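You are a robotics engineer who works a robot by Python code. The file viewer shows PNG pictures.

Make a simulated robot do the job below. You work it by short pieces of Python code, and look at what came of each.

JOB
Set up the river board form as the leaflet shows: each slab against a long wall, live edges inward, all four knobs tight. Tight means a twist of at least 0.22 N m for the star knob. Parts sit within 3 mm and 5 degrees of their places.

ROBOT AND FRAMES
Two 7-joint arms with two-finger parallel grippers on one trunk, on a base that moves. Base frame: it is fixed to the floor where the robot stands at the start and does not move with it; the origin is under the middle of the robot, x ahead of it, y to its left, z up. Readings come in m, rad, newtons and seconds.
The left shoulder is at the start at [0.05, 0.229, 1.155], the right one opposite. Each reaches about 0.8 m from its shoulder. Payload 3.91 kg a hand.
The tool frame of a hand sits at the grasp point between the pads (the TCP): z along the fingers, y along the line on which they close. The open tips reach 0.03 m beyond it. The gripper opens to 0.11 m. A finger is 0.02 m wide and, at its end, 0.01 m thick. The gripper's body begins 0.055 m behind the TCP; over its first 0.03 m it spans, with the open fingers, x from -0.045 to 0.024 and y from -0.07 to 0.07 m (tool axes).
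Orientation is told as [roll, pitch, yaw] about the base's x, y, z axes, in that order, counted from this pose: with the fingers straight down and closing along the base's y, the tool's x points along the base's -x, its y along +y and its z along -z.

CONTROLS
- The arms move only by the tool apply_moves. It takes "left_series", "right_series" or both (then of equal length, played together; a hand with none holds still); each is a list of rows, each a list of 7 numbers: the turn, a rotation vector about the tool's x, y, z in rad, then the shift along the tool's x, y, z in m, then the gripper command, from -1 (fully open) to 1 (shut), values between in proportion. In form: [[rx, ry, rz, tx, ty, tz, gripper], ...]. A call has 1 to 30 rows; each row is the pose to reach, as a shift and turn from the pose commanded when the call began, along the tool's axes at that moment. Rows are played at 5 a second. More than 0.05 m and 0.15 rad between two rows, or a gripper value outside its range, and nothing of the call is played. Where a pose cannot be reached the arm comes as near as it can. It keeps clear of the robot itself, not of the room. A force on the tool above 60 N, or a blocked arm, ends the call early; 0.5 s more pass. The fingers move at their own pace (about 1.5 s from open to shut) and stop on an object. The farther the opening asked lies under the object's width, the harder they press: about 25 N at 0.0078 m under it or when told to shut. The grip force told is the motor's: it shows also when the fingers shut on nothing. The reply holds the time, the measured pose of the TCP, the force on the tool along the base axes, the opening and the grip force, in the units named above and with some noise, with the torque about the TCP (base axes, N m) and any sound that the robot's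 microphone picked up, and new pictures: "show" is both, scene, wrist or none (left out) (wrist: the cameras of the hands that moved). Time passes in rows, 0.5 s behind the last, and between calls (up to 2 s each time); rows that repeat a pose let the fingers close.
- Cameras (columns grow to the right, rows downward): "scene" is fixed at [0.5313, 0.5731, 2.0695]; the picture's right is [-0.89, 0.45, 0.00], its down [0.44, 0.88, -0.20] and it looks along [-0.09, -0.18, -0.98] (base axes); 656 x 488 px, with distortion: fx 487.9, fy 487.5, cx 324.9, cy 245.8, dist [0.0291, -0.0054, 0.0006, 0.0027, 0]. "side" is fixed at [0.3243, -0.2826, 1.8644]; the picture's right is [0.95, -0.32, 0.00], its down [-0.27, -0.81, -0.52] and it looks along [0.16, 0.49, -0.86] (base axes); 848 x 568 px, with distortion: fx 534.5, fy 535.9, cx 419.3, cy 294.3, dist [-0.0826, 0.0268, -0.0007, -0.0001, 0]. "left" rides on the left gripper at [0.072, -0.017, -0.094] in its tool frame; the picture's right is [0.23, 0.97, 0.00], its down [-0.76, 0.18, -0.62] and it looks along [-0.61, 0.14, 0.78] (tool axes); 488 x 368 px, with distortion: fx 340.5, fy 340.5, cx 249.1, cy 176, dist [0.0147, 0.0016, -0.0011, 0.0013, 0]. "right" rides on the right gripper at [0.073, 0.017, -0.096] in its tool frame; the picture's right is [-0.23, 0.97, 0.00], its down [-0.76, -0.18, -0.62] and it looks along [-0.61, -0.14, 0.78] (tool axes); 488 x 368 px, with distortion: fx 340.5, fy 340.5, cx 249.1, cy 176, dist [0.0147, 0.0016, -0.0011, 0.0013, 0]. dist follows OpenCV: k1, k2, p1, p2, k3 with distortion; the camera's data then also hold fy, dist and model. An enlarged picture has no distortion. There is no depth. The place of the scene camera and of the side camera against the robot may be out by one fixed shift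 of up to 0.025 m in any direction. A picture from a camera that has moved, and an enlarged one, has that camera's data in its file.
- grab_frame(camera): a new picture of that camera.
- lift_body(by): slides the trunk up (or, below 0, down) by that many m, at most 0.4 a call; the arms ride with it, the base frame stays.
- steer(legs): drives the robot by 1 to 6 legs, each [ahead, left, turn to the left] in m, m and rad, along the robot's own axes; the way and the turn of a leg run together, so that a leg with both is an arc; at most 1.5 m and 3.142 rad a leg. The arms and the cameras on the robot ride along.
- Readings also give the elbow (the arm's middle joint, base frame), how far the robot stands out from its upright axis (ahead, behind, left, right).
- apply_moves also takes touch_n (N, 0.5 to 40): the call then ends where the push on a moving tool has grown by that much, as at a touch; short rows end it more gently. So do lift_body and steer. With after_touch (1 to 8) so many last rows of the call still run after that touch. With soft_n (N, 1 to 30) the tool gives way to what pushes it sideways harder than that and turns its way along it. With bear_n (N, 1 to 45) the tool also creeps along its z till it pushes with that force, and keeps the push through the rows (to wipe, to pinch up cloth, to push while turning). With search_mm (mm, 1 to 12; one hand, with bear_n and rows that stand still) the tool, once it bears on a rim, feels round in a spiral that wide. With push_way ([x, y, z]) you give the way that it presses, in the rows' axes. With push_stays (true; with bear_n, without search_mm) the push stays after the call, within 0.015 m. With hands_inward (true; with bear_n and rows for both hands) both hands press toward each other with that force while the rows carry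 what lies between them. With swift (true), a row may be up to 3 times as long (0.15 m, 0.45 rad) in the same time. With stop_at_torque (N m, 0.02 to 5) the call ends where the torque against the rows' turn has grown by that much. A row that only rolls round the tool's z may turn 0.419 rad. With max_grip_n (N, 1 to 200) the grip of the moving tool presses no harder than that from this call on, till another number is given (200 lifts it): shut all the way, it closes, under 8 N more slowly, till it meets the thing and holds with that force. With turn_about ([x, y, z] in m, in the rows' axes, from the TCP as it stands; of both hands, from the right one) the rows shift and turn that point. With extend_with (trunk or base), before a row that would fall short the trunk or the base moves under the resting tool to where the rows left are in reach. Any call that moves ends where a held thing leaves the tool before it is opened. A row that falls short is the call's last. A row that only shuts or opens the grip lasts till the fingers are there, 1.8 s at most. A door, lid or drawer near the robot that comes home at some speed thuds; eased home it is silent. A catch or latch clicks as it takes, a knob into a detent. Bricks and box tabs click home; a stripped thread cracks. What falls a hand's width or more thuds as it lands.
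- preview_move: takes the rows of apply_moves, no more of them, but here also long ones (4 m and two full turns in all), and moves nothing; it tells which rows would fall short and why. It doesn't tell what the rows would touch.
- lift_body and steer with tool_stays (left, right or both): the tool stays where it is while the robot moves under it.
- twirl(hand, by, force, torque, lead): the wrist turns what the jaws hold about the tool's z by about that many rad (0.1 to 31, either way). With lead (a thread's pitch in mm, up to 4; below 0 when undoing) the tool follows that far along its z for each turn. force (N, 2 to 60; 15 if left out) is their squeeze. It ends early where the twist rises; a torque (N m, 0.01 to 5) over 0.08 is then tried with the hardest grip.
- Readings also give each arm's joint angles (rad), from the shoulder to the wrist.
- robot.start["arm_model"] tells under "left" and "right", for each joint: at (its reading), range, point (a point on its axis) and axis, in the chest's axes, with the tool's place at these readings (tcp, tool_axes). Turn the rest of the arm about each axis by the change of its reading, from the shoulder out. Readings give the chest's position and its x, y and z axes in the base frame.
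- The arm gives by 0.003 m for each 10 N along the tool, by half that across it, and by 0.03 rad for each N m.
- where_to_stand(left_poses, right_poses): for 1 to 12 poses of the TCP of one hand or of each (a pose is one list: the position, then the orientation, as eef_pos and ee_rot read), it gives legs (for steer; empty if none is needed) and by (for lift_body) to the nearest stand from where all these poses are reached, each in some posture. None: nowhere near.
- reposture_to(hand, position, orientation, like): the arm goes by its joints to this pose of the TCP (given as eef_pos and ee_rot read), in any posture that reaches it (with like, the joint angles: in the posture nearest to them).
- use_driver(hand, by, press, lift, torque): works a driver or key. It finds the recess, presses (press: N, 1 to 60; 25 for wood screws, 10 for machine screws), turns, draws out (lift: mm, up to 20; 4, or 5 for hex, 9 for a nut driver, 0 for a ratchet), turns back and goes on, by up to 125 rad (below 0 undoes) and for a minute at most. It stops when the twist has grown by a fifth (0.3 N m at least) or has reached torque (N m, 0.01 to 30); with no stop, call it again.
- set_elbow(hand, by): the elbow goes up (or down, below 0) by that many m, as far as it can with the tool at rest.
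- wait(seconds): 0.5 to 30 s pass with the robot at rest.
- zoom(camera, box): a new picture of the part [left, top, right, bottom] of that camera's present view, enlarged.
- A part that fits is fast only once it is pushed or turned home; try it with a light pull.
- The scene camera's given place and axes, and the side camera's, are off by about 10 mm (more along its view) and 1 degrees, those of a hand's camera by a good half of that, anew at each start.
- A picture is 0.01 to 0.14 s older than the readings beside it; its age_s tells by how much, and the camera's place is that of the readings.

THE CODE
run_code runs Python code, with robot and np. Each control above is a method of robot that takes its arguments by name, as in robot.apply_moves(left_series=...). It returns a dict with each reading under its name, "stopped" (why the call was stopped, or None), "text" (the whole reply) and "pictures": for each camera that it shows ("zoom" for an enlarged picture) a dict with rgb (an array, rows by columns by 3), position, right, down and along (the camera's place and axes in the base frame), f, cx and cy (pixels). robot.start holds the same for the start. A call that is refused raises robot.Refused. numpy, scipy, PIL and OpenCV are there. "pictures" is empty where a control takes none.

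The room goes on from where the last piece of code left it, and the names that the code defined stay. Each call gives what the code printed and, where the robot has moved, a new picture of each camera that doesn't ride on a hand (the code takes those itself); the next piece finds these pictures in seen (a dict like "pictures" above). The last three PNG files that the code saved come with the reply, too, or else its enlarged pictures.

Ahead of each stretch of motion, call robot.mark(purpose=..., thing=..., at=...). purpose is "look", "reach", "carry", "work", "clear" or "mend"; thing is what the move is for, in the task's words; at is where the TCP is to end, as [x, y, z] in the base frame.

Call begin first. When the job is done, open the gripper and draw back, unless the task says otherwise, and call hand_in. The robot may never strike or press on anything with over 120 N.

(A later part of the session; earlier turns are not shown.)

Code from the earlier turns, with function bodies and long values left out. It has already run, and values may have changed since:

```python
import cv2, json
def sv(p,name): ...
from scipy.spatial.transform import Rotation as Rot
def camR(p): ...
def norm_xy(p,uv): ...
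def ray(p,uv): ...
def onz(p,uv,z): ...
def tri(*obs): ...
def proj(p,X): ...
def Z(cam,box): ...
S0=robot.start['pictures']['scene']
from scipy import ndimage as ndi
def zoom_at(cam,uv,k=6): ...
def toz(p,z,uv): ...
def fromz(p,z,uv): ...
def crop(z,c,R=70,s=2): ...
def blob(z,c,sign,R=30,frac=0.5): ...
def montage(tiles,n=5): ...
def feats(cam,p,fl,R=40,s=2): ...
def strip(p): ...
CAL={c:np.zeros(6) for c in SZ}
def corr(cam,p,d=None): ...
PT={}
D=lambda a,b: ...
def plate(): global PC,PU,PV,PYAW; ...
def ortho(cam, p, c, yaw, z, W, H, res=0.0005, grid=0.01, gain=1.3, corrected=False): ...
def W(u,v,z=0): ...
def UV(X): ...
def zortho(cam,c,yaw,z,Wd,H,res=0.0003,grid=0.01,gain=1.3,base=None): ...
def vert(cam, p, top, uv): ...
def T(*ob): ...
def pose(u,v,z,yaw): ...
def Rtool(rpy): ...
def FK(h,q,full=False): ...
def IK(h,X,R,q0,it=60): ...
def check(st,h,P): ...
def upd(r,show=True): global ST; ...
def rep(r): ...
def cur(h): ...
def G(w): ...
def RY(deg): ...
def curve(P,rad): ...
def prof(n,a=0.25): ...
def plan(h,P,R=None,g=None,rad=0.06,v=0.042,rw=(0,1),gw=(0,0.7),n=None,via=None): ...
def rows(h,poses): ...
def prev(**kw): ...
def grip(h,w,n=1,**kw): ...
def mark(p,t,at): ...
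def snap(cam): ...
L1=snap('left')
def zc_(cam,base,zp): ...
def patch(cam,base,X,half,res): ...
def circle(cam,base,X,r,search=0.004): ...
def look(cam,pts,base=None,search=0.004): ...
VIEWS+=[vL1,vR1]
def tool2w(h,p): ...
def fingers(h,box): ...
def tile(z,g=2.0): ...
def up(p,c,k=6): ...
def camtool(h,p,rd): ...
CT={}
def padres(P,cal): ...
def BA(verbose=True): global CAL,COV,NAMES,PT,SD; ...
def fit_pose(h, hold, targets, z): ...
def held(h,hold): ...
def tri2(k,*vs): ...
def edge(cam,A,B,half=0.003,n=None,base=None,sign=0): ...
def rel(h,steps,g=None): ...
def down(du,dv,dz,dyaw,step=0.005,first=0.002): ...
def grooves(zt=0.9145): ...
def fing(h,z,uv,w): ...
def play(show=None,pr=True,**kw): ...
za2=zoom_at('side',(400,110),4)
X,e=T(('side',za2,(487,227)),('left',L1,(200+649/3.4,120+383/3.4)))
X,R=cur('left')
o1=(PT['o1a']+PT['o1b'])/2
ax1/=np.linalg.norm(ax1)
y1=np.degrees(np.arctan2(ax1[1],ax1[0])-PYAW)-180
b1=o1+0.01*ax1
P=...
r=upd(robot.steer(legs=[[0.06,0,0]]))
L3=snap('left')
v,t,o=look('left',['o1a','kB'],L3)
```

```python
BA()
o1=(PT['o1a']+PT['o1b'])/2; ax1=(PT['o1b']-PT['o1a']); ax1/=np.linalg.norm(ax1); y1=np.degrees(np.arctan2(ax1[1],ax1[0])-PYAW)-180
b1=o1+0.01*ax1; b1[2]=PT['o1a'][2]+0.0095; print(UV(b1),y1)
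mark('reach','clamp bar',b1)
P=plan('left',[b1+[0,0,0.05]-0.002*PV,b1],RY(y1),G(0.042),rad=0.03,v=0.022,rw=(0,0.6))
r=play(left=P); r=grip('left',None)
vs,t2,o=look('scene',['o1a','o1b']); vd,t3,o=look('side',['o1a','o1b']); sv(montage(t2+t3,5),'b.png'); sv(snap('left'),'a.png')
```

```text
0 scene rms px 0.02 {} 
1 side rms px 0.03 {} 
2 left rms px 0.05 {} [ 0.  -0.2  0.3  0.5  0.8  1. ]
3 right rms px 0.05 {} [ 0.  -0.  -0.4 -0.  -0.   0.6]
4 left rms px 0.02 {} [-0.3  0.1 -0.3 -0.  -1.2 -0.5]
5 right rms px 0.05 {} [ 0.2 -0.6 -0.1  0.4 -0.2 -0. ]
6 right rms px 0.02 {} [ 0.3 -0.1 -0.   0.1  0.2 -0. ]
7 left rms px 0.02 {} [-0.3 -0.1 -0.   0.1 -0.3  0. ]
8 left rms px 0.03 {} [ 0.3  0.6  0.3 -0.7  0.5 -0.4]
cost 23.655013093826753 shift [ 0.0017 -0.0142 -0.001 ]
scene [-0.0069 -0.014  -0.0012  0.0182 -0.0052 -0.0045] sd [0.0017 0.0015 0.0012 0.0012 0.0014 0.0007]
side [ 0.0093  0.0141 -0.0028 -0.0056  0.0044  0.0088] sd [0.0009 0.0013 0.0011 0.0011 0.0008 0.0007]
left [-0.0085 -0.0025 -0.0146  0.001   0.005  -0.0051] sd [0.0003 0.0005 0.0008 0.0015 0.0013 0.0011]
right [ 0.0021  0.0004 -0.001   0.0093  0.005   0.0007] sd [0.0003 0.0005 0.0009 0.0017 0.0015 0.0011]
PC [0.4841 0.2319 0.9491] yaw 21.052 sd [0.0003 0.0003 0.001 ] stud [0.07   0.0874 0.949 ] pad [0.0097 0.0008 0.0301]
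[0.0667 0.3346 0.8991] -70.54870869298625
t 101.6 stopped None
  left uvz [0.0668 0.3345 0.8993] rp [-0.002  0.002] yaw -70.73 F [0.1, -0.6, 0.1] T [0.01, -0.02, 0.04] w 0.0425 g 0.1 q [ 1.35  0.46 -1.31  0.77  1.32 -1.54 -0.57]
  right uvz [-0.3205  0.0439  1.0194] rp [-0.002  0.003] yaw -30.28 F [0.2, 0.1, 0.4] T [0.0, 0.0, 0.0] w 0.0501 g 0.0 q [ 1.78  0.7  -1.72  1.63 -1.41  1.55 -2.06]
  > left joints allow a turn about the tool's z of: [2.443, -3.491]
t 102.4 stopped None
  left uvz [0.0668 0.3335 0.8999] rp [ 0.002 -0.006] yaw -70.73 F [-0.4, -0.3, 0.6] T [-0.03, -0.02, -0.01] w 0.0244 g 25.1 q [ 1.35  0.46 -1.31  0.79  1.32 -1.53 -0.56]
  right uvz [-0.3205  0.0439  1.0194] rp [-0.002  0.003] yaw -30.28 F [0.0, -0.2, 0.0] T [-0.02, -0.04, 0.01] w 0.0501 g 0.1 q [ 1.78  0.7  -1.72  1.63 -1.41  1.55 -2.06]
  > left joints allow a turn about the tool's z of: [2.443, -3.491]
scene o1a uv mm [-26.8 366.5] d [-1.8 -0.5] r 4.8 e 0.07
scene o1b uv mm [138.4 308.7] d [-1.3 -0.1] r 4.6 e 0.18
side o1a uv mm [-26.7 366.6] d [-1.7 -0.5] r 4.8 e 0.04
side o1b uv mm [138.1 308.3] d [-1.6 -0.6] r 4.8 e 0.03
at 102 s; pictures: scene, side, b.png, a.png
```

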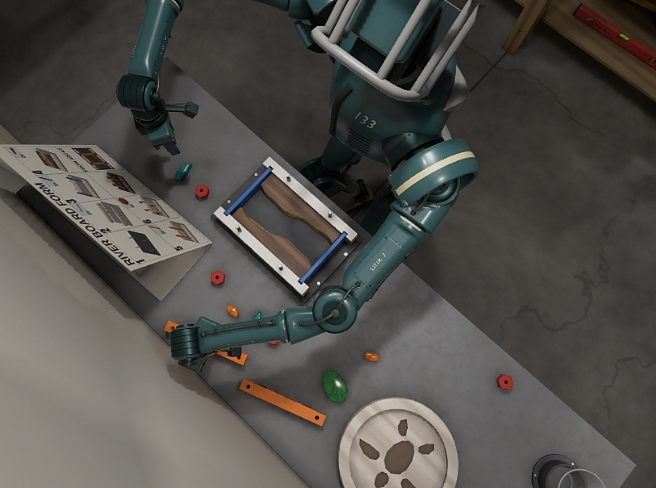

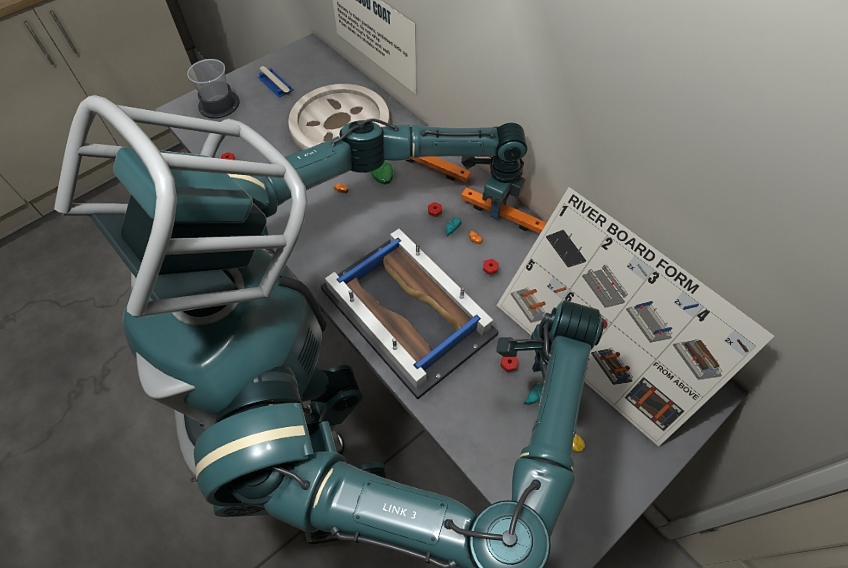

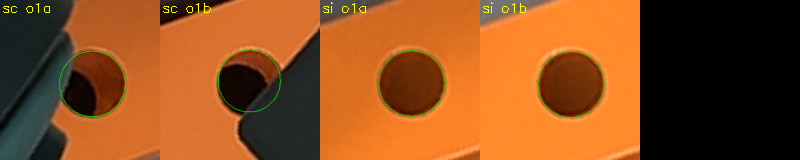

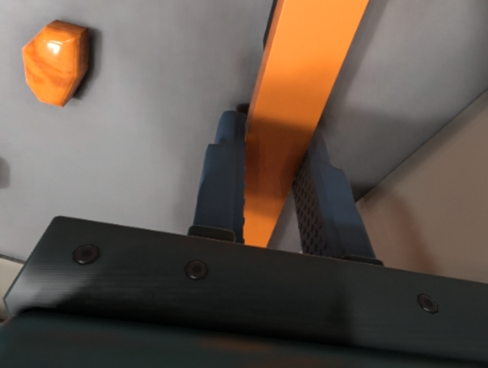

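```python
X,R=cur('left'); zb_=PT['o1a'][2]
HB={'o1a':R.T@(W(-0.0267,0.3666,zb_)-X),'o1b':R.T@(W(0.1381,0.3083,zb_)-X)}; print(HB)
Xt,Rt=fit_pose('left',HB,(PT['s_fr'],PT['s_nr']),0.981); print(UV(Xt),np.degrees(np.arctan2(-Rt[1,0],-Rt[0,0])-PYAW))
mark('carry','clamp bar',[Xt[0],Xt[1],0.941])
P=plan('left',[X+[0,0,0.085]-0.015*PV,W(0.02,0.13,1.012),Xt+[0,0,0.03],Xt],Rt,rad=[0.05,0.08,0.025],v=0.036,rw=(0.25,0.85),via=1)
for p,Rr,g in P: print(UV(p),[np.round(UV(p+Rr@v)[:2],3) for v in HB.values()])
r=play(left=P)
H=held('left',HB); print({k:UV(v) for k,v in H.items()})
vs,t2,o=look('scene',H); vd,t3,o=look('side',H); sv(montage(t2+t3,5),'b.png')
sv(np.vstack([zortho(c,W(-0.07,0),PYAW+np.pi/2,H['o1a'][2],0.24,0.07,0.00025,0.005) for c in('scene','side')]),'a.png')
```

```text
{'o1a': array([-0.0991,  0.0003,  0.0109]), 'o1b': array([ 0.0757, -0.0003,  0.0098])}
[-0.0699 -0.0117  0.981 ] -0.21394549229483867
[0.0668 0.3326 0.9052] [array([-0.027,  0.366]), array([0.138, 0.307])]
[0.0668 0.3299 0.9204] [array([-0.027,  0.363]), array([0.138, 0.305])]
[0.0667 0.3254 0.9437] [array([-0.027,  0.359]), array([0.138, 0.3  ])]
[0.0647 0.3129 0.9696] [array([-0.029,  0.346]), array([0.136, 0.288])]
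[0.0593 0.2885 0.9872] [array([-0.033,  0.326]), array([0.129, 0.26 ])]
[0.0521 0.2591 0.9934] [array([-0.035,  0.307]), array([0.118, 0.223])]
[0.0447 0.2294 0.9977] [array([-0.035,  0.288]), array([0.106, 0.185])]
[0.0372 0.1997 1.002 ] [array([-0.035,  0.268]), array([0.092, 0.148])]
[0.0284 0.1702 1.0056] [array([-0.034,  0.247]), array([0.076, 0.111])]
[0.0178 0.1413 1.0084] [array([-0.034,  0.226]), array([0.057, 0.077])]
[0.0053 0.1131 1.0103] [array([-0.035,  0.204]), array([0.036, 0.044])]
[-0.009   0.0857  1.0113] [array([-0.037,  0.181]), array([0.013, 0.013])]
[-0.025   0.0592  1.0115] [array([-0.041,  0.157]), array([-0.013, -0.016])]
[-0.0415  0.033   1.0113] [array([-0.046,  0.132]), array([-0.038, -0.043])]
[-0.0571  0.0085  1.0111] [array([-0.057,  0.108]), array([-0.057, -0.067])]
[-0.0681 -0.0087  1.0013] [array([-0.068,  0.09 ]), array([-0.068, -0.084])]
[-0.0699 -0.0117  0.9864] [array([-0.07 ,  0.087]), array([-0.07 , -0.087])]
[-0.0699 -0.0117  0.981 ] [array([-0.07 ,  0.087]), array([-0.07 , -0.087])]
t 106.3 stopped None
  left uvz [-0.0712 -0.009   0.9817] rp [0.007 0.003] yaw -0.02 F [0.9, 0.0, -0.6] T [0.0, 0.04, 0.02] w 0.0244 g 25.3 q [ 1.47  0.37 -1.43  1.99  1.53 -1.7   1.98]
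  right uvz [-0.3205  0.044   1.0193] rp [-0.002  0.003] yaw -30.28 F [-0.3, -0.3, -0.7] T [-0.03, -0.05, 0.01] w 0.0501 g 0.0 q [ 1.78  0.7  -1.72  1.63 -1.41  1.56 -2.06]
  > left joints allow a turn about the tool's z of: [4.887, -1.047]
{'o1a': array([-0.0708,  0.0901,  0.9706]), 'o1b': array([-0.0714, -0.0847,  0.9721])}
scene o1a uv mm [-70.8  89.1] d [ 0. -1.] r 4.9 e 0.06
scene o1b uv mm [-71.1 -85.7] d [ 0.3 -1. ] r 4.9 e 0.03
side o1a uv mm [-70.4  89.3] d [ 0.4 -0.8] r 4.8 e 0.03
side o1b uv mm [-71.  -85.6] d [ 0.3 -0.9] r 4.9 e 0.04
at 106 s; pictures: scene, side, b.png, a.png
```

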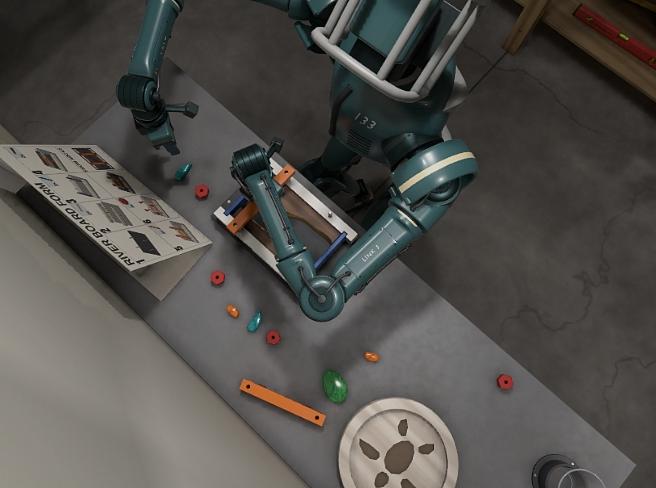

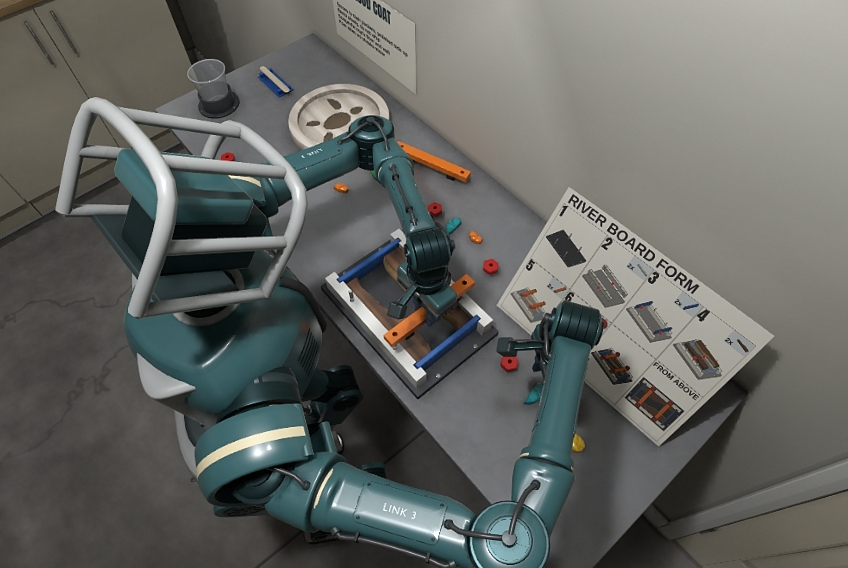

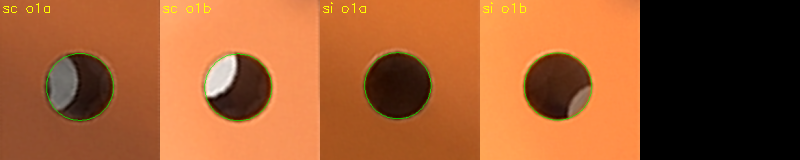

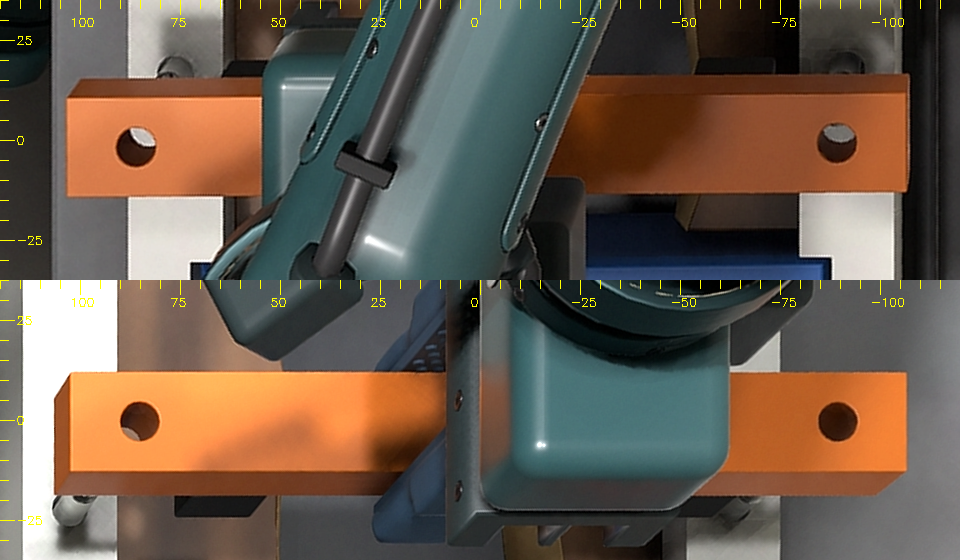

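```python
r=play(left=rel('left',down(0.0007,-0.0015,-0.046,-0.15,step=0.004,first=0.001)),touch_n=8)
H=held('left',HB); print({k:UV(v) for k,v in H.items()})
sv(zoom_at('side',(430,320),4),'a.png')
```

```text
t 109.6 stopped stopped in row 13 (left hand): the force on the tool changed by as much as was asked; the commanded pose now lies on the row's line, as far along as the tool got
  left uvz [-0.0724 -0.0117  0.9407] rp [ 0.001 -0.003] yaw 0.09 F [-0.1, 0.4, 0.2] T [0.02, -0.15, -0.03] w 0.0244 g 24.6 q [ 1.4   0.38 -1.5   2.    1.43 -1.65  1.98]
  right uvz [-0.3205  0.0438  1.0194] rp [-0.002  0.003] yaw -30.28 F [0.4, -0.1, -0.6] T [-0.01, -0.02, -0.03] w 0.0501 g 0.0 q [ 1.78  0.7  -1.72  1.63 -1.41  1.56 -2.06]
  > left joints allow a turn about the tool's z of: [4.887, -1.047]
  > stopped in row 13 (left hand): the force on the tool changed by as much as was asked; the commanded pose now lies on the row's line, as far along as the tool got
{'o1a': array([-0.0719,  0.0874,  0.9301]), 'o1b': array([-0.0728, -0.0874,  0.9307])}
at 110 s; pictures: scene, side, a.png
```

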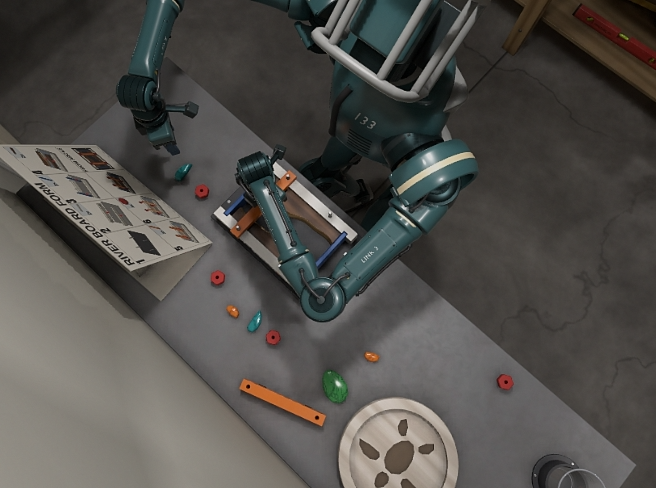

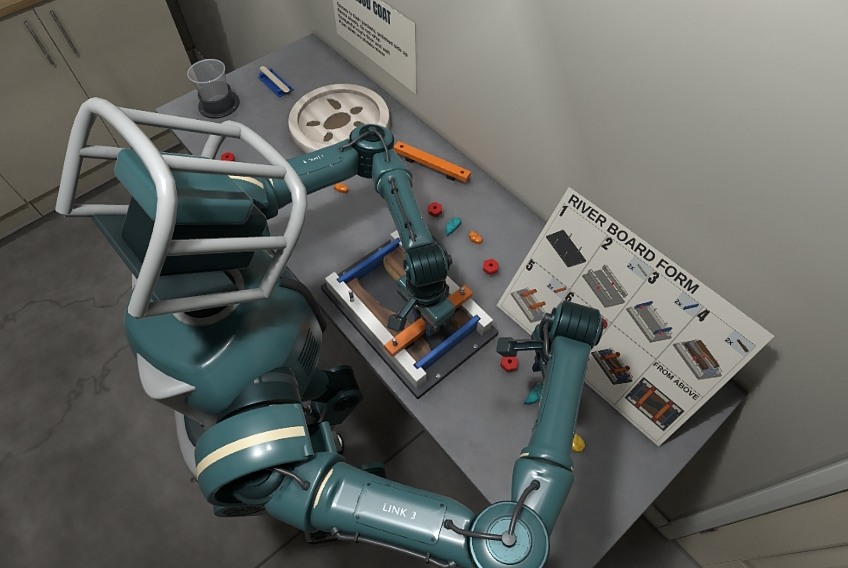

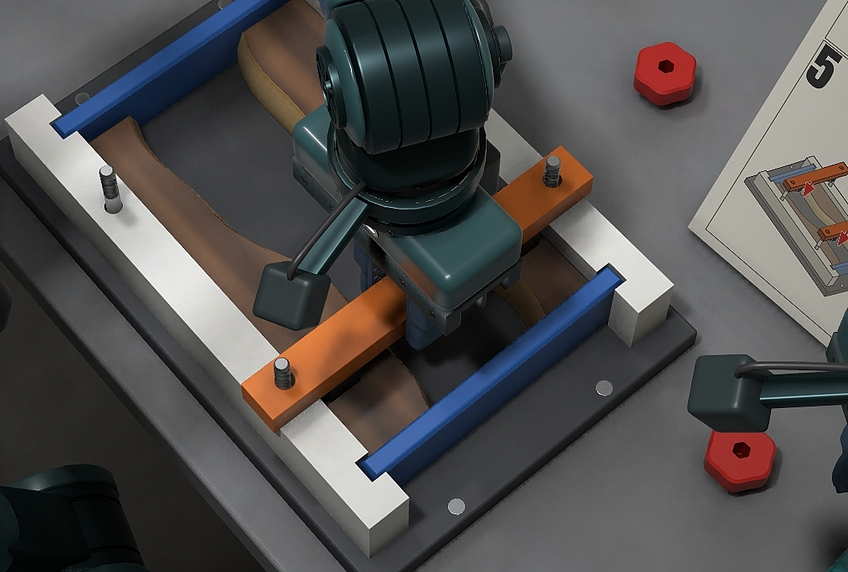

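```python
X,R=cur('left')
mark('clear','clamp bar',X+[0,0,0.05])
r=grip('left',0.04)
o2=(PT['o2a']+PT['o2b'])/2; ax2=(PT['o2b']-PT['o2a']); ax2/=np.linalg.norm(ax2); y2=np.degrees(np.arctan2(ax2[1],ax2[0])-PYAW)-180
b2=o2.copy(); b2[2]=zb_+0.0095
mark('reach','clamp bar',b2)
P=plan('left',[X+[0,0,0.062],b2+[0,0,0.1],b2+[0,0,0.035],b2],RY(y2),G(0.044),rad=[0.03,0.06,0.01],v=0.042,rw=(0.15,0.8),gw=(0.3,0.6),via=-1)
r=play(left=P); r=grip('left',None)
vs,t2,o=look('scene',['o2a','o2b']); vd,t3,o=look('side',['o2a','o2b']); sv(montage(t2+t3,5),'b.png')
```

```text
t 110.3 stopped None
  left uvz [-0.0716 -0.0114  0.9407] rp [ 0.003 -0.001] yaw 0.03 F [-0.5, 0.2, -0.9] T [0.0, 0.01, 0.03] w 0.0403 g 0.1 q [ 1.4   0.38 -1.5   2.    1.43 -1.65  1.98]
  right uvz [-0.3206  0.0438  1.0195] rp [-0.002  0.003] yaw -30.28 F [0.1, 0.6, -0.5] T [0.0, 0.03, 0.01] w 0.0501 g 0.2 q [ 1.78  0.7  -1.72  1.63 -1.41  1.56 -2.06]
  > left joints allow a turn about the tool's z of: [4.887, -1.047]
t 114.3 stopped None
  left uvz [0.2808 0.3106 0.8968] rp [-0.004  0.   ] yaw -70.90 F [-0.2, -0.7, -0.2] T [0.03, -0.01, -0.01] w 0.0442 g 0.1 q [ 1.3   1.01 -1.36  1.12  1.46 -1.49 -0.77]
  right uvz [-0.3205  0.0439  1.0194] rp [-0.002  0.003] yaw -30.28 F [0.5, 0.1, -0.7] T [0.04, -0.01, 0.04] w 0.0501 g 0.1 q [ 1.79  0.7  -1.72  1.63 -1.4   1.56 -2.06]
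  > left joints allow a turn about the tool's z of: [2.094, -3.665]
t 115.0 stopped None
  left uvz [0.281  0.3109 0.8967] rp [-0.004  0.   ] yaw -70.90 F [-0.4, 0.0, 0.3] T [-0.01, 0.01, 0.01] w 0.0242 g 24.8 q [ 1.3   1.01 -1.36  1.12  1.46 -1.49 -0.77]
  right uvz [-0.3205  0.0439  1.0194] rp [-0.002  0.003] yaw -30.28 F [0.4, -0.9, -0.2] T [0.0, 0.01, 0.02] w 0.0501 g 0.0 q [ 1.79  0.7  -1.72  1.63 -1.4   1.56 -2.06]
  > left joints allow a turn about the tool's z of: [2.094, -3.665]
scene o2a uv mm [200.7 339.5] d [-0.5 -0.9] r 4.9 e 0.04
scene o2b uv mm [368.7 286.1] d [2.6 3.7] r 5.0 e 0.18
side o2a uv mm [200.7 339.3] d [-0.6 -1.1] r 4.8 e 0.04
side o2b uv mm [366.  281.9] d [-0.2 -0.6] r 4.8 e 0.03
at 115 s; pictures: scene, side, b.png
```

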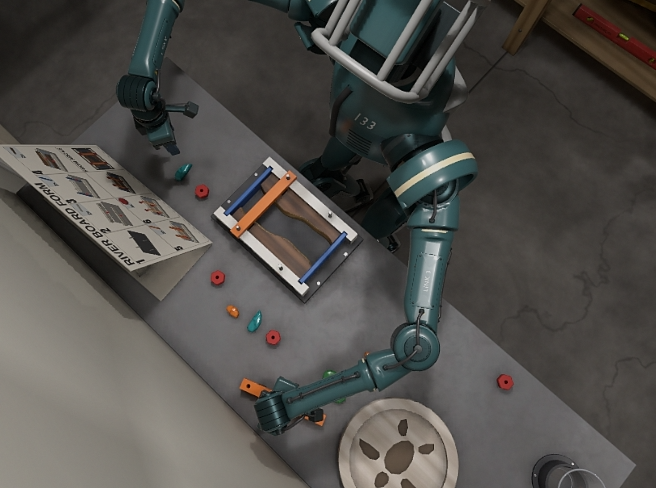

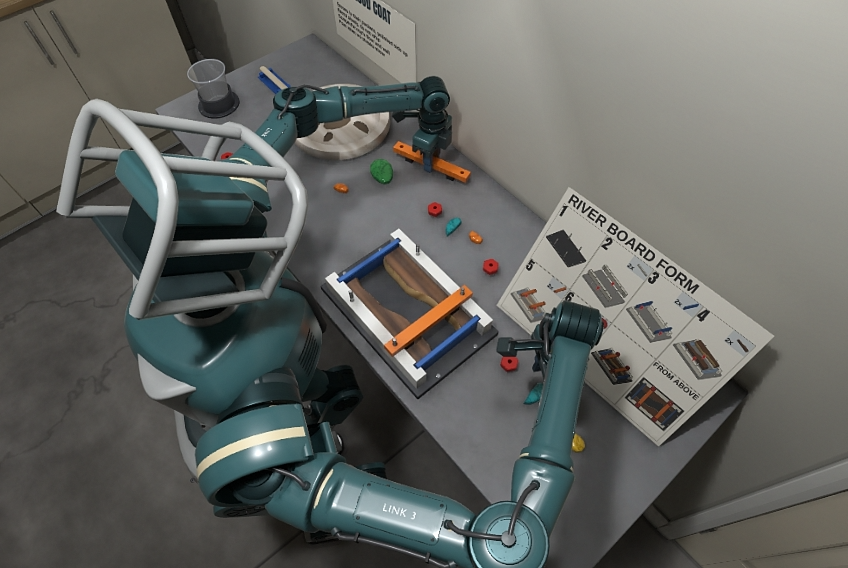

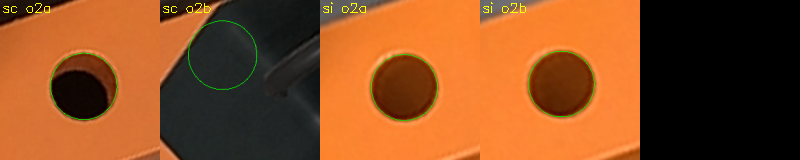

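```python
X,R=cur('left')
HB={'o2a':R.T@(W(0.2007,0.3394,zb_)-X),'o2b':R.T@(W(0.3659,0.2818,zb_)-X)}; print(HB)
Xt,Rt=fit_pose('left',HB,(PT['s_fl'],PT['s_nl']),0.978); print(UV(Xt),np.degrees(np.arctan2(-Rt[1,0],-Rt[0,0])-PYAW))
mark('carry','clamp bar',[Xt[0],Xt[1],0.938])
P=plan('left',[X+[0,0,0.09]-0.015*PV,W(0.15,0.12,1.01),Xt+[0,0,0.03],Xt],Rt,rad=[0.05,0.08,0.025],v=0.036,rw=(0.25,0.85),via=1)
r=play(left=P)
H=held('left',HB); print({k:UV(v) for k,v in H.items()})
vs,t2,o=look('scene',H); vd,t3,o=look('side',H); sv(montage(t2+t3,5),'b.png')
sv(np.vstack([zortho(c,W(0.07,0),PYAW+np.pi/2,H['o2a'][2],0.24,0.07,0.00025,0.005) for c in('scene','side')]),'a.png')
```

```text
{'o2a': array([-0.0853,  0.0007,  0.0071]), 'o2b': array([0.0897, 0.0003, 0.0071])}
[0.0695 0.0022 0.978 ] -0.11654187933281106
t 119.1 stopped None
  left uvz [0.0721 0.0021 0.9771] rp [-0.003  0.002] yaw 0.03 F [-0.5, 0.1, -0.1] T [0.0, -0.01, -0.02] w 0.0242 g 24.9 q [ 1.44  0.89 -1.38  2.36  1.57 -1.69  1.83]
  right uvz [-0.3204  0.044   1.0194] rp [-0.002  0.003] yaw -30.28 F [-0.3, -0.7, -0.6] T [0.0, -0.02, 0.02] w 0.0501 g 0.0 q [ 1.79  0.7  -1.71  1.63 -1.4   1.56 -2.06]
  > left joints allow a turn about the tool's z of: [4.712, -1.047]
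{'o2a': array([0.0728, 0.0874, 0.9699]), 'o2b': array([ 0.0724, -0.0876,  0.9702])}
scene o2a uv mm [71.7 88.5] d [-1.1  1.2] r 4.9 e 0.04
scene o2b uv mm [ 71.8 -86.6] d [-0.6  1. ] r 4.9 e 0.04
side o2a uv mm [73.3 89.6] d [0.5 2.3] r 4.9 e 0.03
side o2b uv mm [ 73.3 -85.6] d [0.9 2. ] r 4.9 e 0.02
at 119 s; pictures: scene, side, b.png, a.png
```

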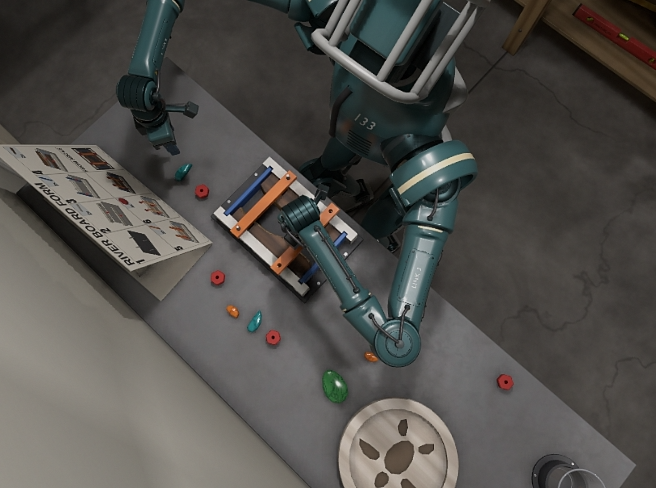

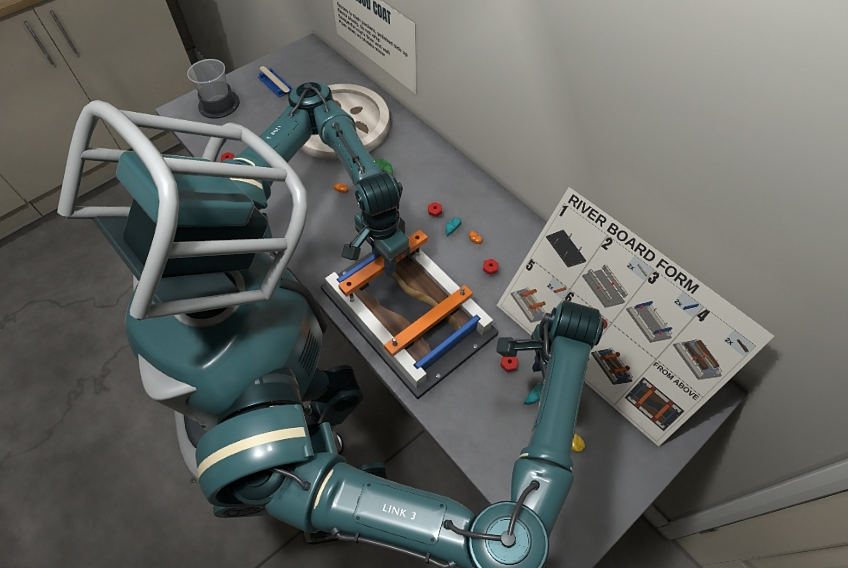

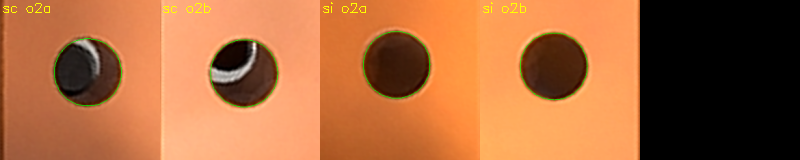

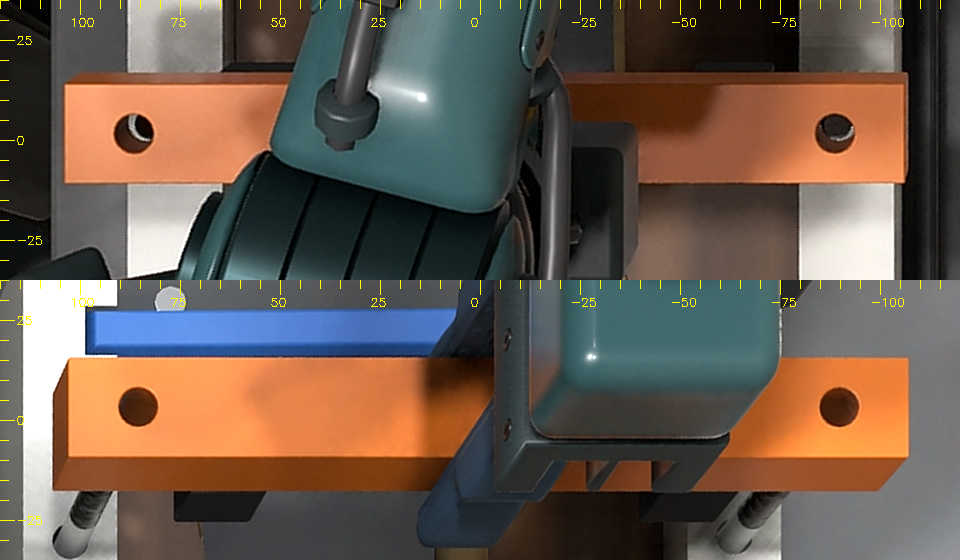

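```python
A=tri2('o2a',vs,vd);B=tri2('o2b',vs,vd)
d=UV((PT['s_fl']+PT['s_nl'])/2)-UV((A+B)/2); dy=np.degrees(np.arctan2(*(PT['s_fl']-PT['s_nl'])[1::-1])-np.arctan2(*(A-B)[1::-1])); print(d,dy)
r=play(left=rel('left',down(0.85*d[0],0.85*d[1],-(A[2]-0.9304)-0.004,dy,step=0.004,first=0.001)),touch_n=8)
H=held('left',HB); print({k:UV(v) for k,v in H.items()})
sv(zoom_at('side',(390,285),4),'a.png')
```

```text
o2a uvz mm [ 72.1  88.6 971.9] [0.0, 0.0]
o2b uvz mm [ 72.2 -86.1 972.2] [0.0, 0.0]
[-0.0022 -0.0013 -0.023 ] 0.018309200830392065
t 122.3 stopped stopped in row 13 (left hand): the force on the tool changed by as much as was asked; the commanded pose now lies on the row's line, as far along as the tool got
  left uvz [0.0698 0.001  0.9381] rp [-0.003  0.002] yaw 0.03 F [0.0, 0.4, 1.4] T [-0.09, 0.15, -0.05] w 0.0242 g 25.5 q [ 1.35  0.89 -1.45  2.35  1.44 -1.63  1.82]
  right uvz [-0.3205  0.0438  1.0194] rp [-0.002  0.003] yaw -30.28 F [0.0, -1.1, -0.4] T [0.01, -0.03, 0.01] w 0.0501 g 0.0 q [ 1.79  0.7  -1.71  1.63 -1.4   1.56 -2.06]
  > left joints allow a turn about the tool's z of: [4.712, -1.222]
  > stopped in row 13 (left hand): the force on the tool changed by as much as was asked; the commanded pose now lies on the row's line, as far along as the tool got
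{'o2a': array([0.0705, 0.0862, 0.9309]), 'o2b': array([ 0.07  , -0.0887,  0.9312])}
at 122 s; pictures: scene, side, a.png
```

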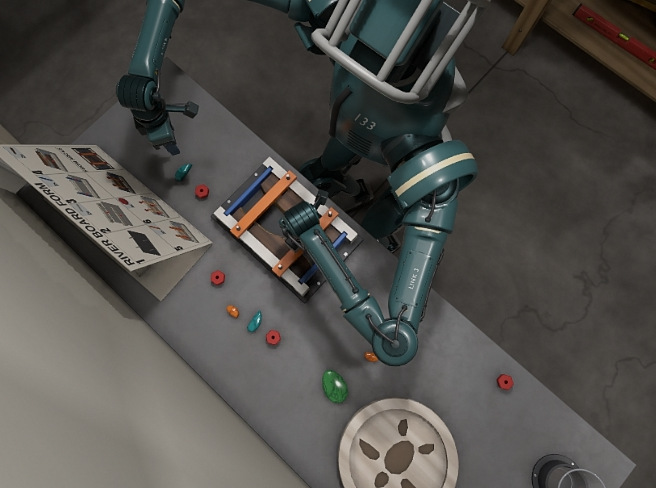

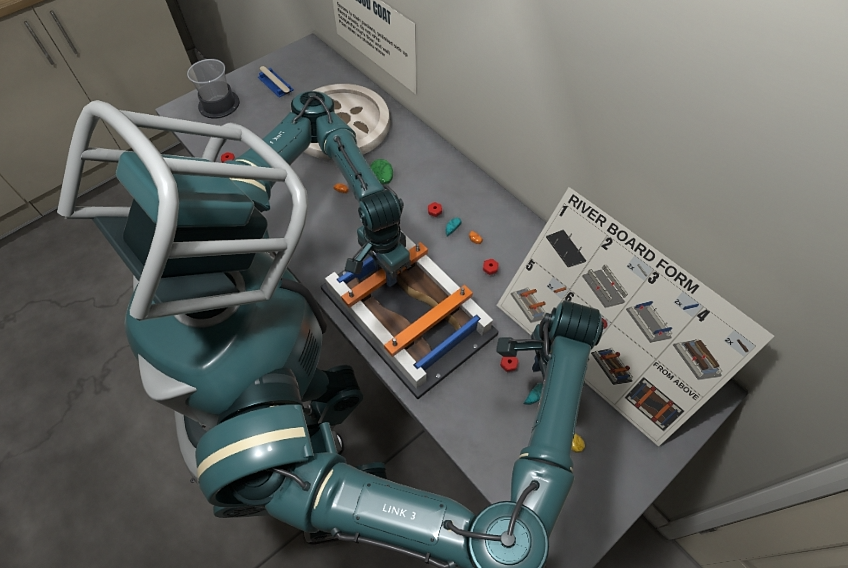

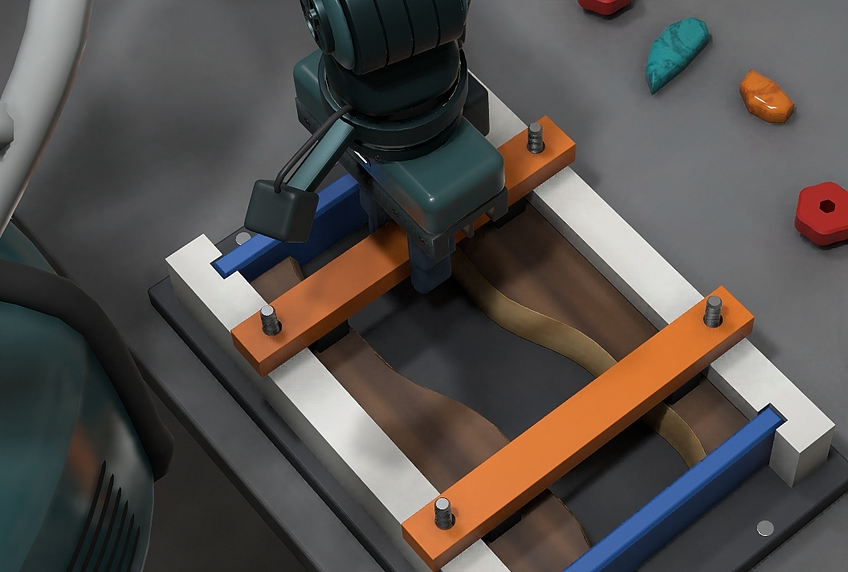

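```python
def knob_outline(cam,X,base=None,r0=0.012,r1=0.021):
    base=base or snap(cam); res=0.0001; im=patch(cam,base,np.array(X),0.028,res); n=im.shape[0]
    f=ndi.gaussian_filter(im.astype(float),(1.5,1.5,0)); red=(f[...,0]-(f[...,1]+f[...,2])/2)/(f.sum(2)+20)
    th=np.radians(np.arange(0,360,3)); t=np.arange(r0,r1,res)/res; rr=[]
    for a in th:  # a: from +v toward +u
        p=ndi.map_coordinates(red,[n/2-t*np.cos(a),n/2-t*np.sin(a)],order=1); rr.append(t[np.argmin(np.gradient(p))]*res)
    rr=np.array(rr); c6=(rr*np.exp(6j*th)).mean()*2; c1=(rr*np.exp(1j*th)).mean()*2
    lobe=np.degrees(np.angle(c6))/6
    print(cam,'r %.1f amp %.2f lobe at %.1f  min %.1f max %.1f off(u,v) %.1f %.1f'%(rr.mean()*1000,abs(c6)*1000,lobe,rr.min()*1000,rr.max()*1000,c1.imag*1000,c1.real*1000))
    return lobe,cv2.resize(im,(280,280),interpolation=cv2.INTER_AREA)
KL={};tl=[]
for k in('kA','kB','kC','kD'):
    print(k,UV(PT[k])); KL[k],t=knob_outline('scene',PT[k]); tl.append(t)
sv(montage(tl,4),'a.png')
z=zoom_at('side',(491,265),6); sv(cv2.resize(z['rgb'][200:380,330:520],None,fx=4,fy=4,interpolation=cv2.INTER_CUBIC),'b.png')
z=zoom_at('side',(620,322),6); sv(z,'c.png')
```

```text
kA [-0.2274  0.0766  0.8811]
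scene r 17.4 amp 0.57 lobe at -28.8  min 15.3 max 20.9 off(u,v) 1.7 0.1
kB [-0.0373  0.208   0.8811]
scene r 17.3 amp 0.72 lobe at -20.8  min 15.6 max 20.9 off(u,v) 1.1 -0.1
kC [0.1652 0.2204 0.8811]
scene r 17.0 amp 0.81 lobe at -3.6  min 15.9 max 18.1 off(u,v) 0.2 0.2
kD [ 0.6368 -0.0746  0.8811]
scene r 17.5 amp 0.32 lobe at -1.0  min 15.4 max 20.9 off(u,v) -1.5 0.9
at 122 s; pictures: a.png, b.png, c.png
```

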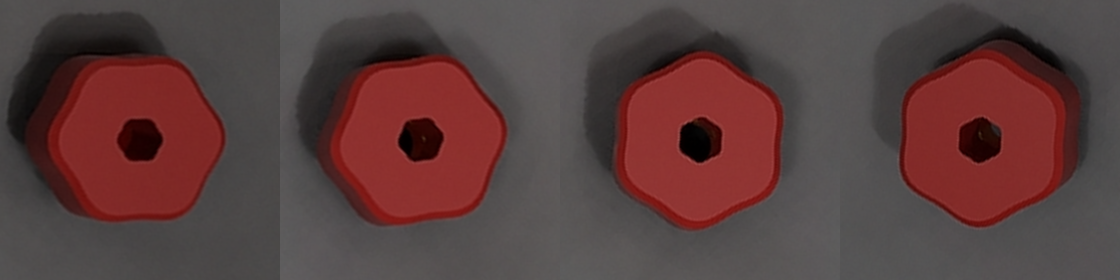

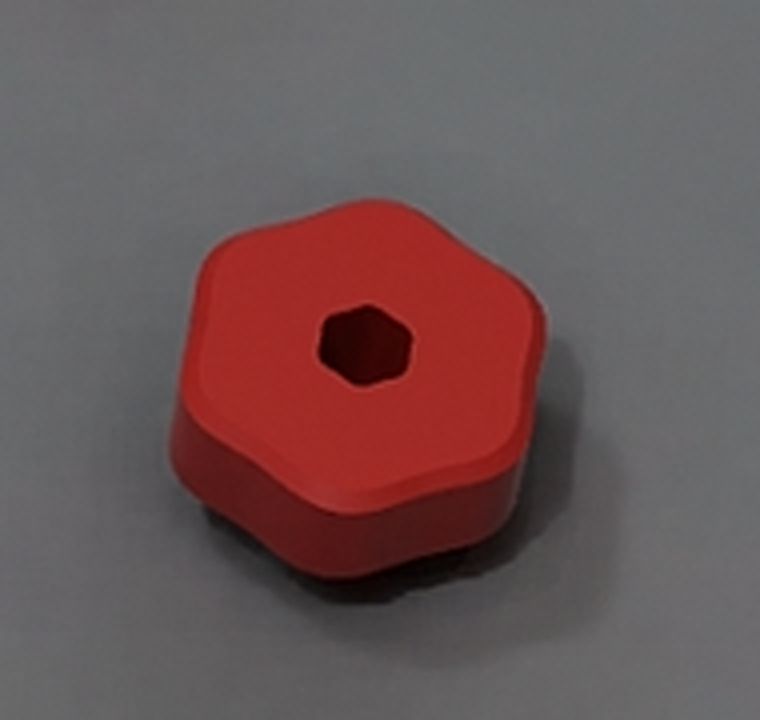

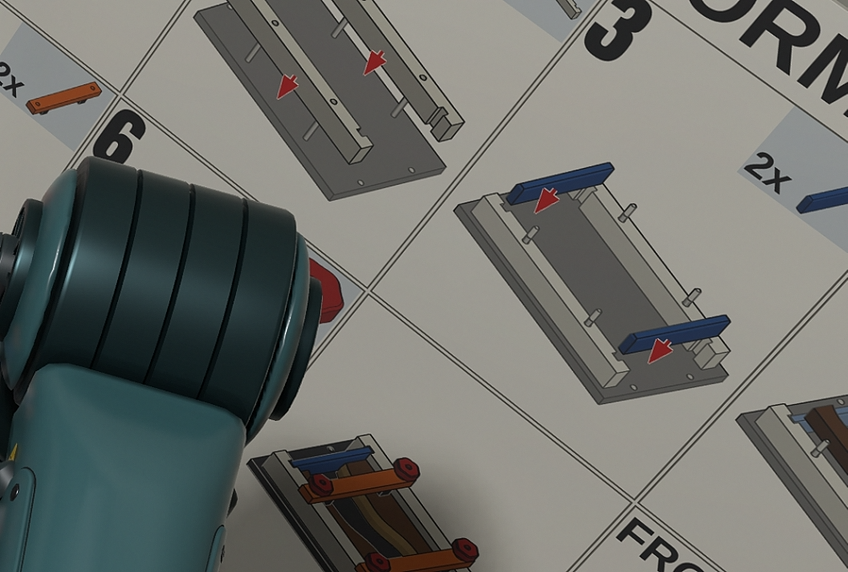

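```python
def prev_long(h,poses):
    p0,R0=cur(h); out=[]
    for X,yaw in poses:
        R=RY(yaw); out.append([*map(float,Rot.from_matrix(R0.T@R).as_rotvec()),*map(float,R0.T@(X-p0)),0.0])
    print(h,robot.preview_move(**{h+'_series':out})['text'],'\n')
for k in('s_fr','s_fl','s_nr'):
    X=PT[k].copy();X[2]=0.975; print(k); prev_long('left',[(cur('left')[0]+[0,0,0.06],0),(X,0)]+[(X,y) for y in range(30,-250,-30)])
for k in('s_nr','s_nl'):
    X=PT[k].copy();X[2]=0.975; print(k); prev_long('right',[(X,-30)]+[(X,y) for y in range(0,-280,-30)])
```

```text
s_fr
left left hand would fall short: row 10, 11, 12 (row 10: joint 3, 7 at its end (1 is at the shoulder); short by 0.003 m and 1.344 rad; another posture of the arm reaches the last pose; with extend_with the robot looks for a place from which the rows are in reach) 

s_fl
left left hand would fall short: row 10, 11, 12 (row 10: joint 3, 7 at its end (1 is at the shoulder); short by 0.001 m and 1.484 rad; another posture of the arm reaches the last pose; with extend_with the robot looks for a place from which the rows are in reach) 

s_nr
left left hand would fall short: row 10, 11, 12 (row 10: joint 5, 7 at its end (1 is at the shoulder); short by 0.001 m and 1.536 rad; another posture of the arm reaches the last pose; with extend_with the robot looks for a place from which the rows are in reach) 

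s_nr
right right hand would fall short: row 10, 11 (row 10: joint 7 at its end (1 is at the shoulder); short by 0.0 m and 0.716 rad; another posture of the arm reaches the last pose; with extend_with the robot looks for a place from which the rows are in reach) 

s_nl
right right hand would fall short: row 1, 2, 3, 4, 5, 6, 7, 8, 9, 10, 11 (row 1: the arm would meet the other arm; short by 0.073 m and 0.0 rad; another posture of the arm reaches the last pose; with extend_with the robot looks for a place from which the rows are in reach)
at 122 s; pictures: scene, side
```

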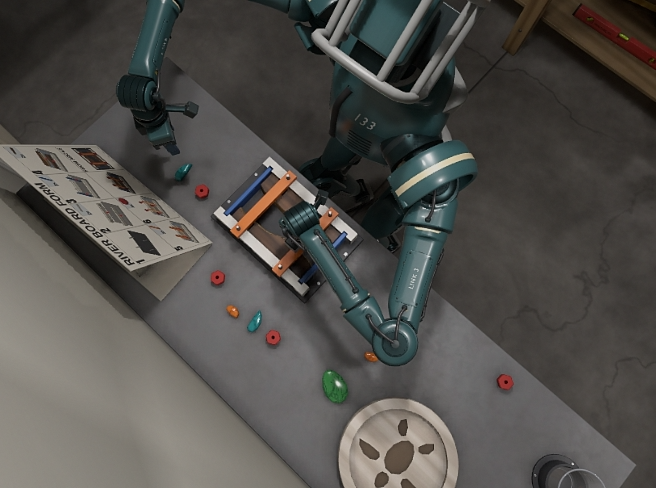

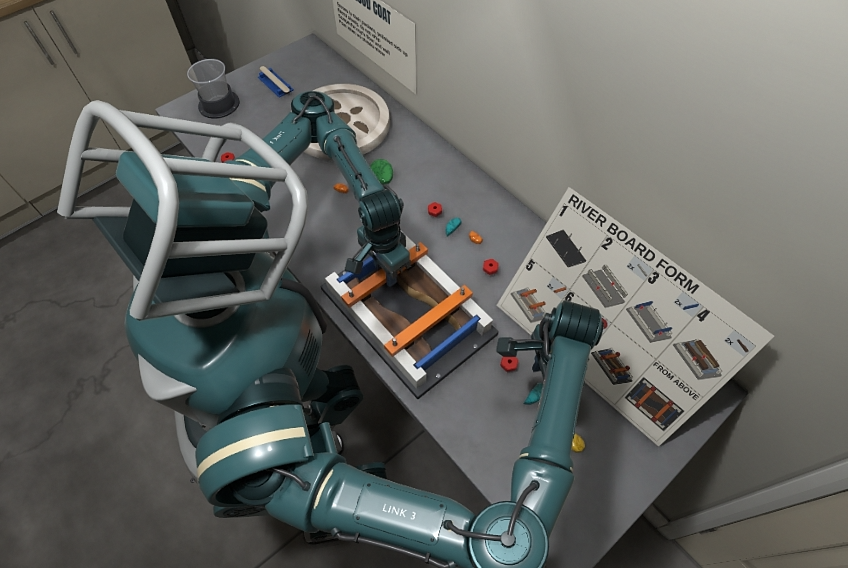

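```python
X,R=cur('left')
mark('clear','clamp bar',X+[0,0,0.05])
r=grip('left',0.04)
ZK=PT['kC'][2]; kc=PT['kC'].copy(); kc[2]=ZK+0.014
mark('reach','star knob',kc)
P=plan('left',[X+[0,0,0.062],kc+[0,0,0.1],kc+[0,0,0.032]],RY(-3.6),G(0.046),rad=[0.03,0.05],v=0.04,gw=(0.3,0.6))
r=play(left=P)
v,t,o=look('left',['kC']); sv(snap('left'),'a.png'); print(UV(o['kC'])-UV(cur('left')[0]))
```

```text
t 123.0 stopped None
  left uvz [0.0702 0.0021 0.9375] rp [-0.003  0.002] yaw 0.03 F [0.8, 0.3, -0.4] T [0.0, 0.03, 0.01] w 0.0402 g 0.1 q [ 1.35  0.89 -1.45  2.35  1.44 -1.63  1.82]
  right uvz [-0.3205  0.0439  1.0195] rp [-0.002  0.003] yaw -30.28 F [-0.8, 0.4, 0.4] T [-0.03, -0.02, 0.0] w 0.0501 g 0.0 q [ 1.79  0.7  -1.71  1.63 -1.4   1.56 -2.06]
  > left joints allow a turn about the tool's z of: [4.712, -1.222]
t 125.5 stopped None
  left uvz [0.1665 0.2204 0.9286] rp [-0.001 -0.002] yaw -3.58 F [0.2, 0.5, -0.4] T [0.01, 0.02, 0.02] w 0.0464 g 0.1 q [ 1.34  1.03 -1.38  1.65  1.45 -1.57  0.91]
  right uvz [-0.3206  0.0439  1.0194] rp [-0.002  0.003] yaw -30.28 F [0.2, 0.0, 0.0] T [0.01, 0.0, 0.02] w 0.0501 g 0.2 q [ 1.79  0.7  -1.72  1.63 -1.4   1.56 -2.06]
  > left joints allow a turn about the tool's z of: [3.84, -2.094]
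left kC uv mm [166.6 221.2] d [1.4 0.8] r 4.4 e 0.13
[ 0.0001  0.0008 -0.0475]
at 126 s; pictures: scene, side, a.png
```

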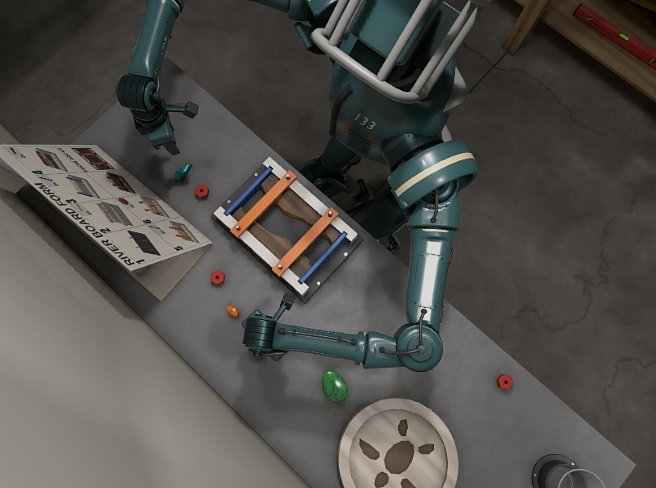

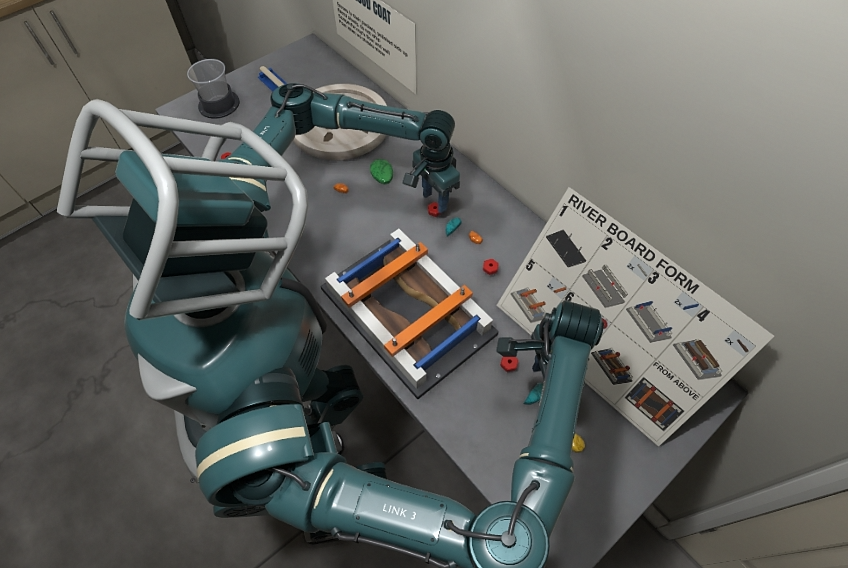

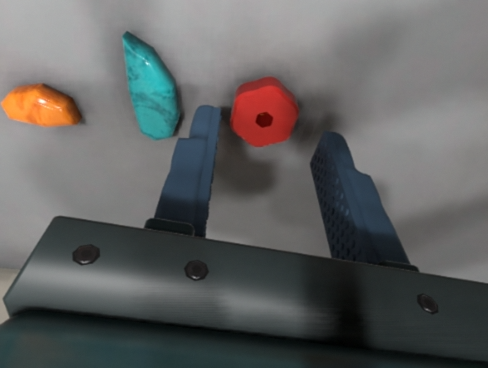

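```python
def intool(h,view,k,zw):
    """tool-frame place of a point seen by the hand's camera, at world height zw"""
    cam,p,f=view; t,Rc=CT[h]; d=CAL[h]; o=t+Rc@d[:3]; dd=Rc@Rot.from_rotvec(d[3:]).as_matrix()@np.r_[norm_xy(p,f[k])[0],1]
    X,R=cur(h); s=(zw-(X+R@o)[2])/(R@dd)[2]; return o+s*dd
kt=intool('left',v,'kC',ZK); X,R=cur('left'); off=R@kt; print(kt,off@PU,off@PV)
du,dv=off@PU,off@PV; dz=ZK+0.014-X[2]
r=play(left=rel('left',[(du,dv,dz*f,0) for f in prof(5)])); r=grip('left',None)
v,t,o=look('left',['kC']); kt=intool('left',v,'kC',ZK); print(kt); sv(snap('left'),'a.png'); sv(t[0],'b.png')
```

```text
[-0.0007 -0.001   0.0475] -0.0010582538850691615 0.0006956925634358576
t 126.8 stopped None
  left uvz [0.1624 0.2213 0.8956] rp [ 0.    -0.003] yaw -3.52 F [0.5, 0.7, 0.2] T [-0.01, 0.0, -0.01] w 0.0464 g 0.1 q [ 1.28  1.01 -1.4   1.62  1.41 -1.5   0.91]
  right uvz [-0.3205  0.044   1.0194] rp [-0.002  0.003] yaw -30.28 F [0.2, 1.1, 0.3] T [0.01, -0.03, 0.03] w 0.0501 g 0.1 q [ 1.79  0.7  -1.72  1.63 -1.4   1.56 -2.06]
  > left joints allow a turn about the tool's z of: [3.84, -2.094]
t 127.6 stopped None
  left uvz [0.1623 0.2212 0.8957] rp [ 0.    -0.003] yaw -3.52 F [0.2, -0.3, -0.1] T [-0.01, -0.03, 0.01] w 0.0339 g 25.2 q [ 1.28  1.01 -1.4   1.62  1.41 -1.5   0.91]
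  right uvz [-0.3205  0.0439  1.0194] rp [-0.002  0.003] yaw -30.28 F [-0.6, 0.9, -0.7] T [0.0, -0.01, 0.0] w 0.0501 g 0.1 q [ 1.79  0.7  -1.72  1.63 -1.4   1.56 -2.06]
  > left joints allow a turn about the tool's z of: [3.84, -2.094]
left kC uv mm [162.9 219.1] d [-2.3 -1.3] r 4.3 e 0.13
[0.0003 0.0001 0.0146]
at 128 s; pictures: scene, side, a.png, b.png
```

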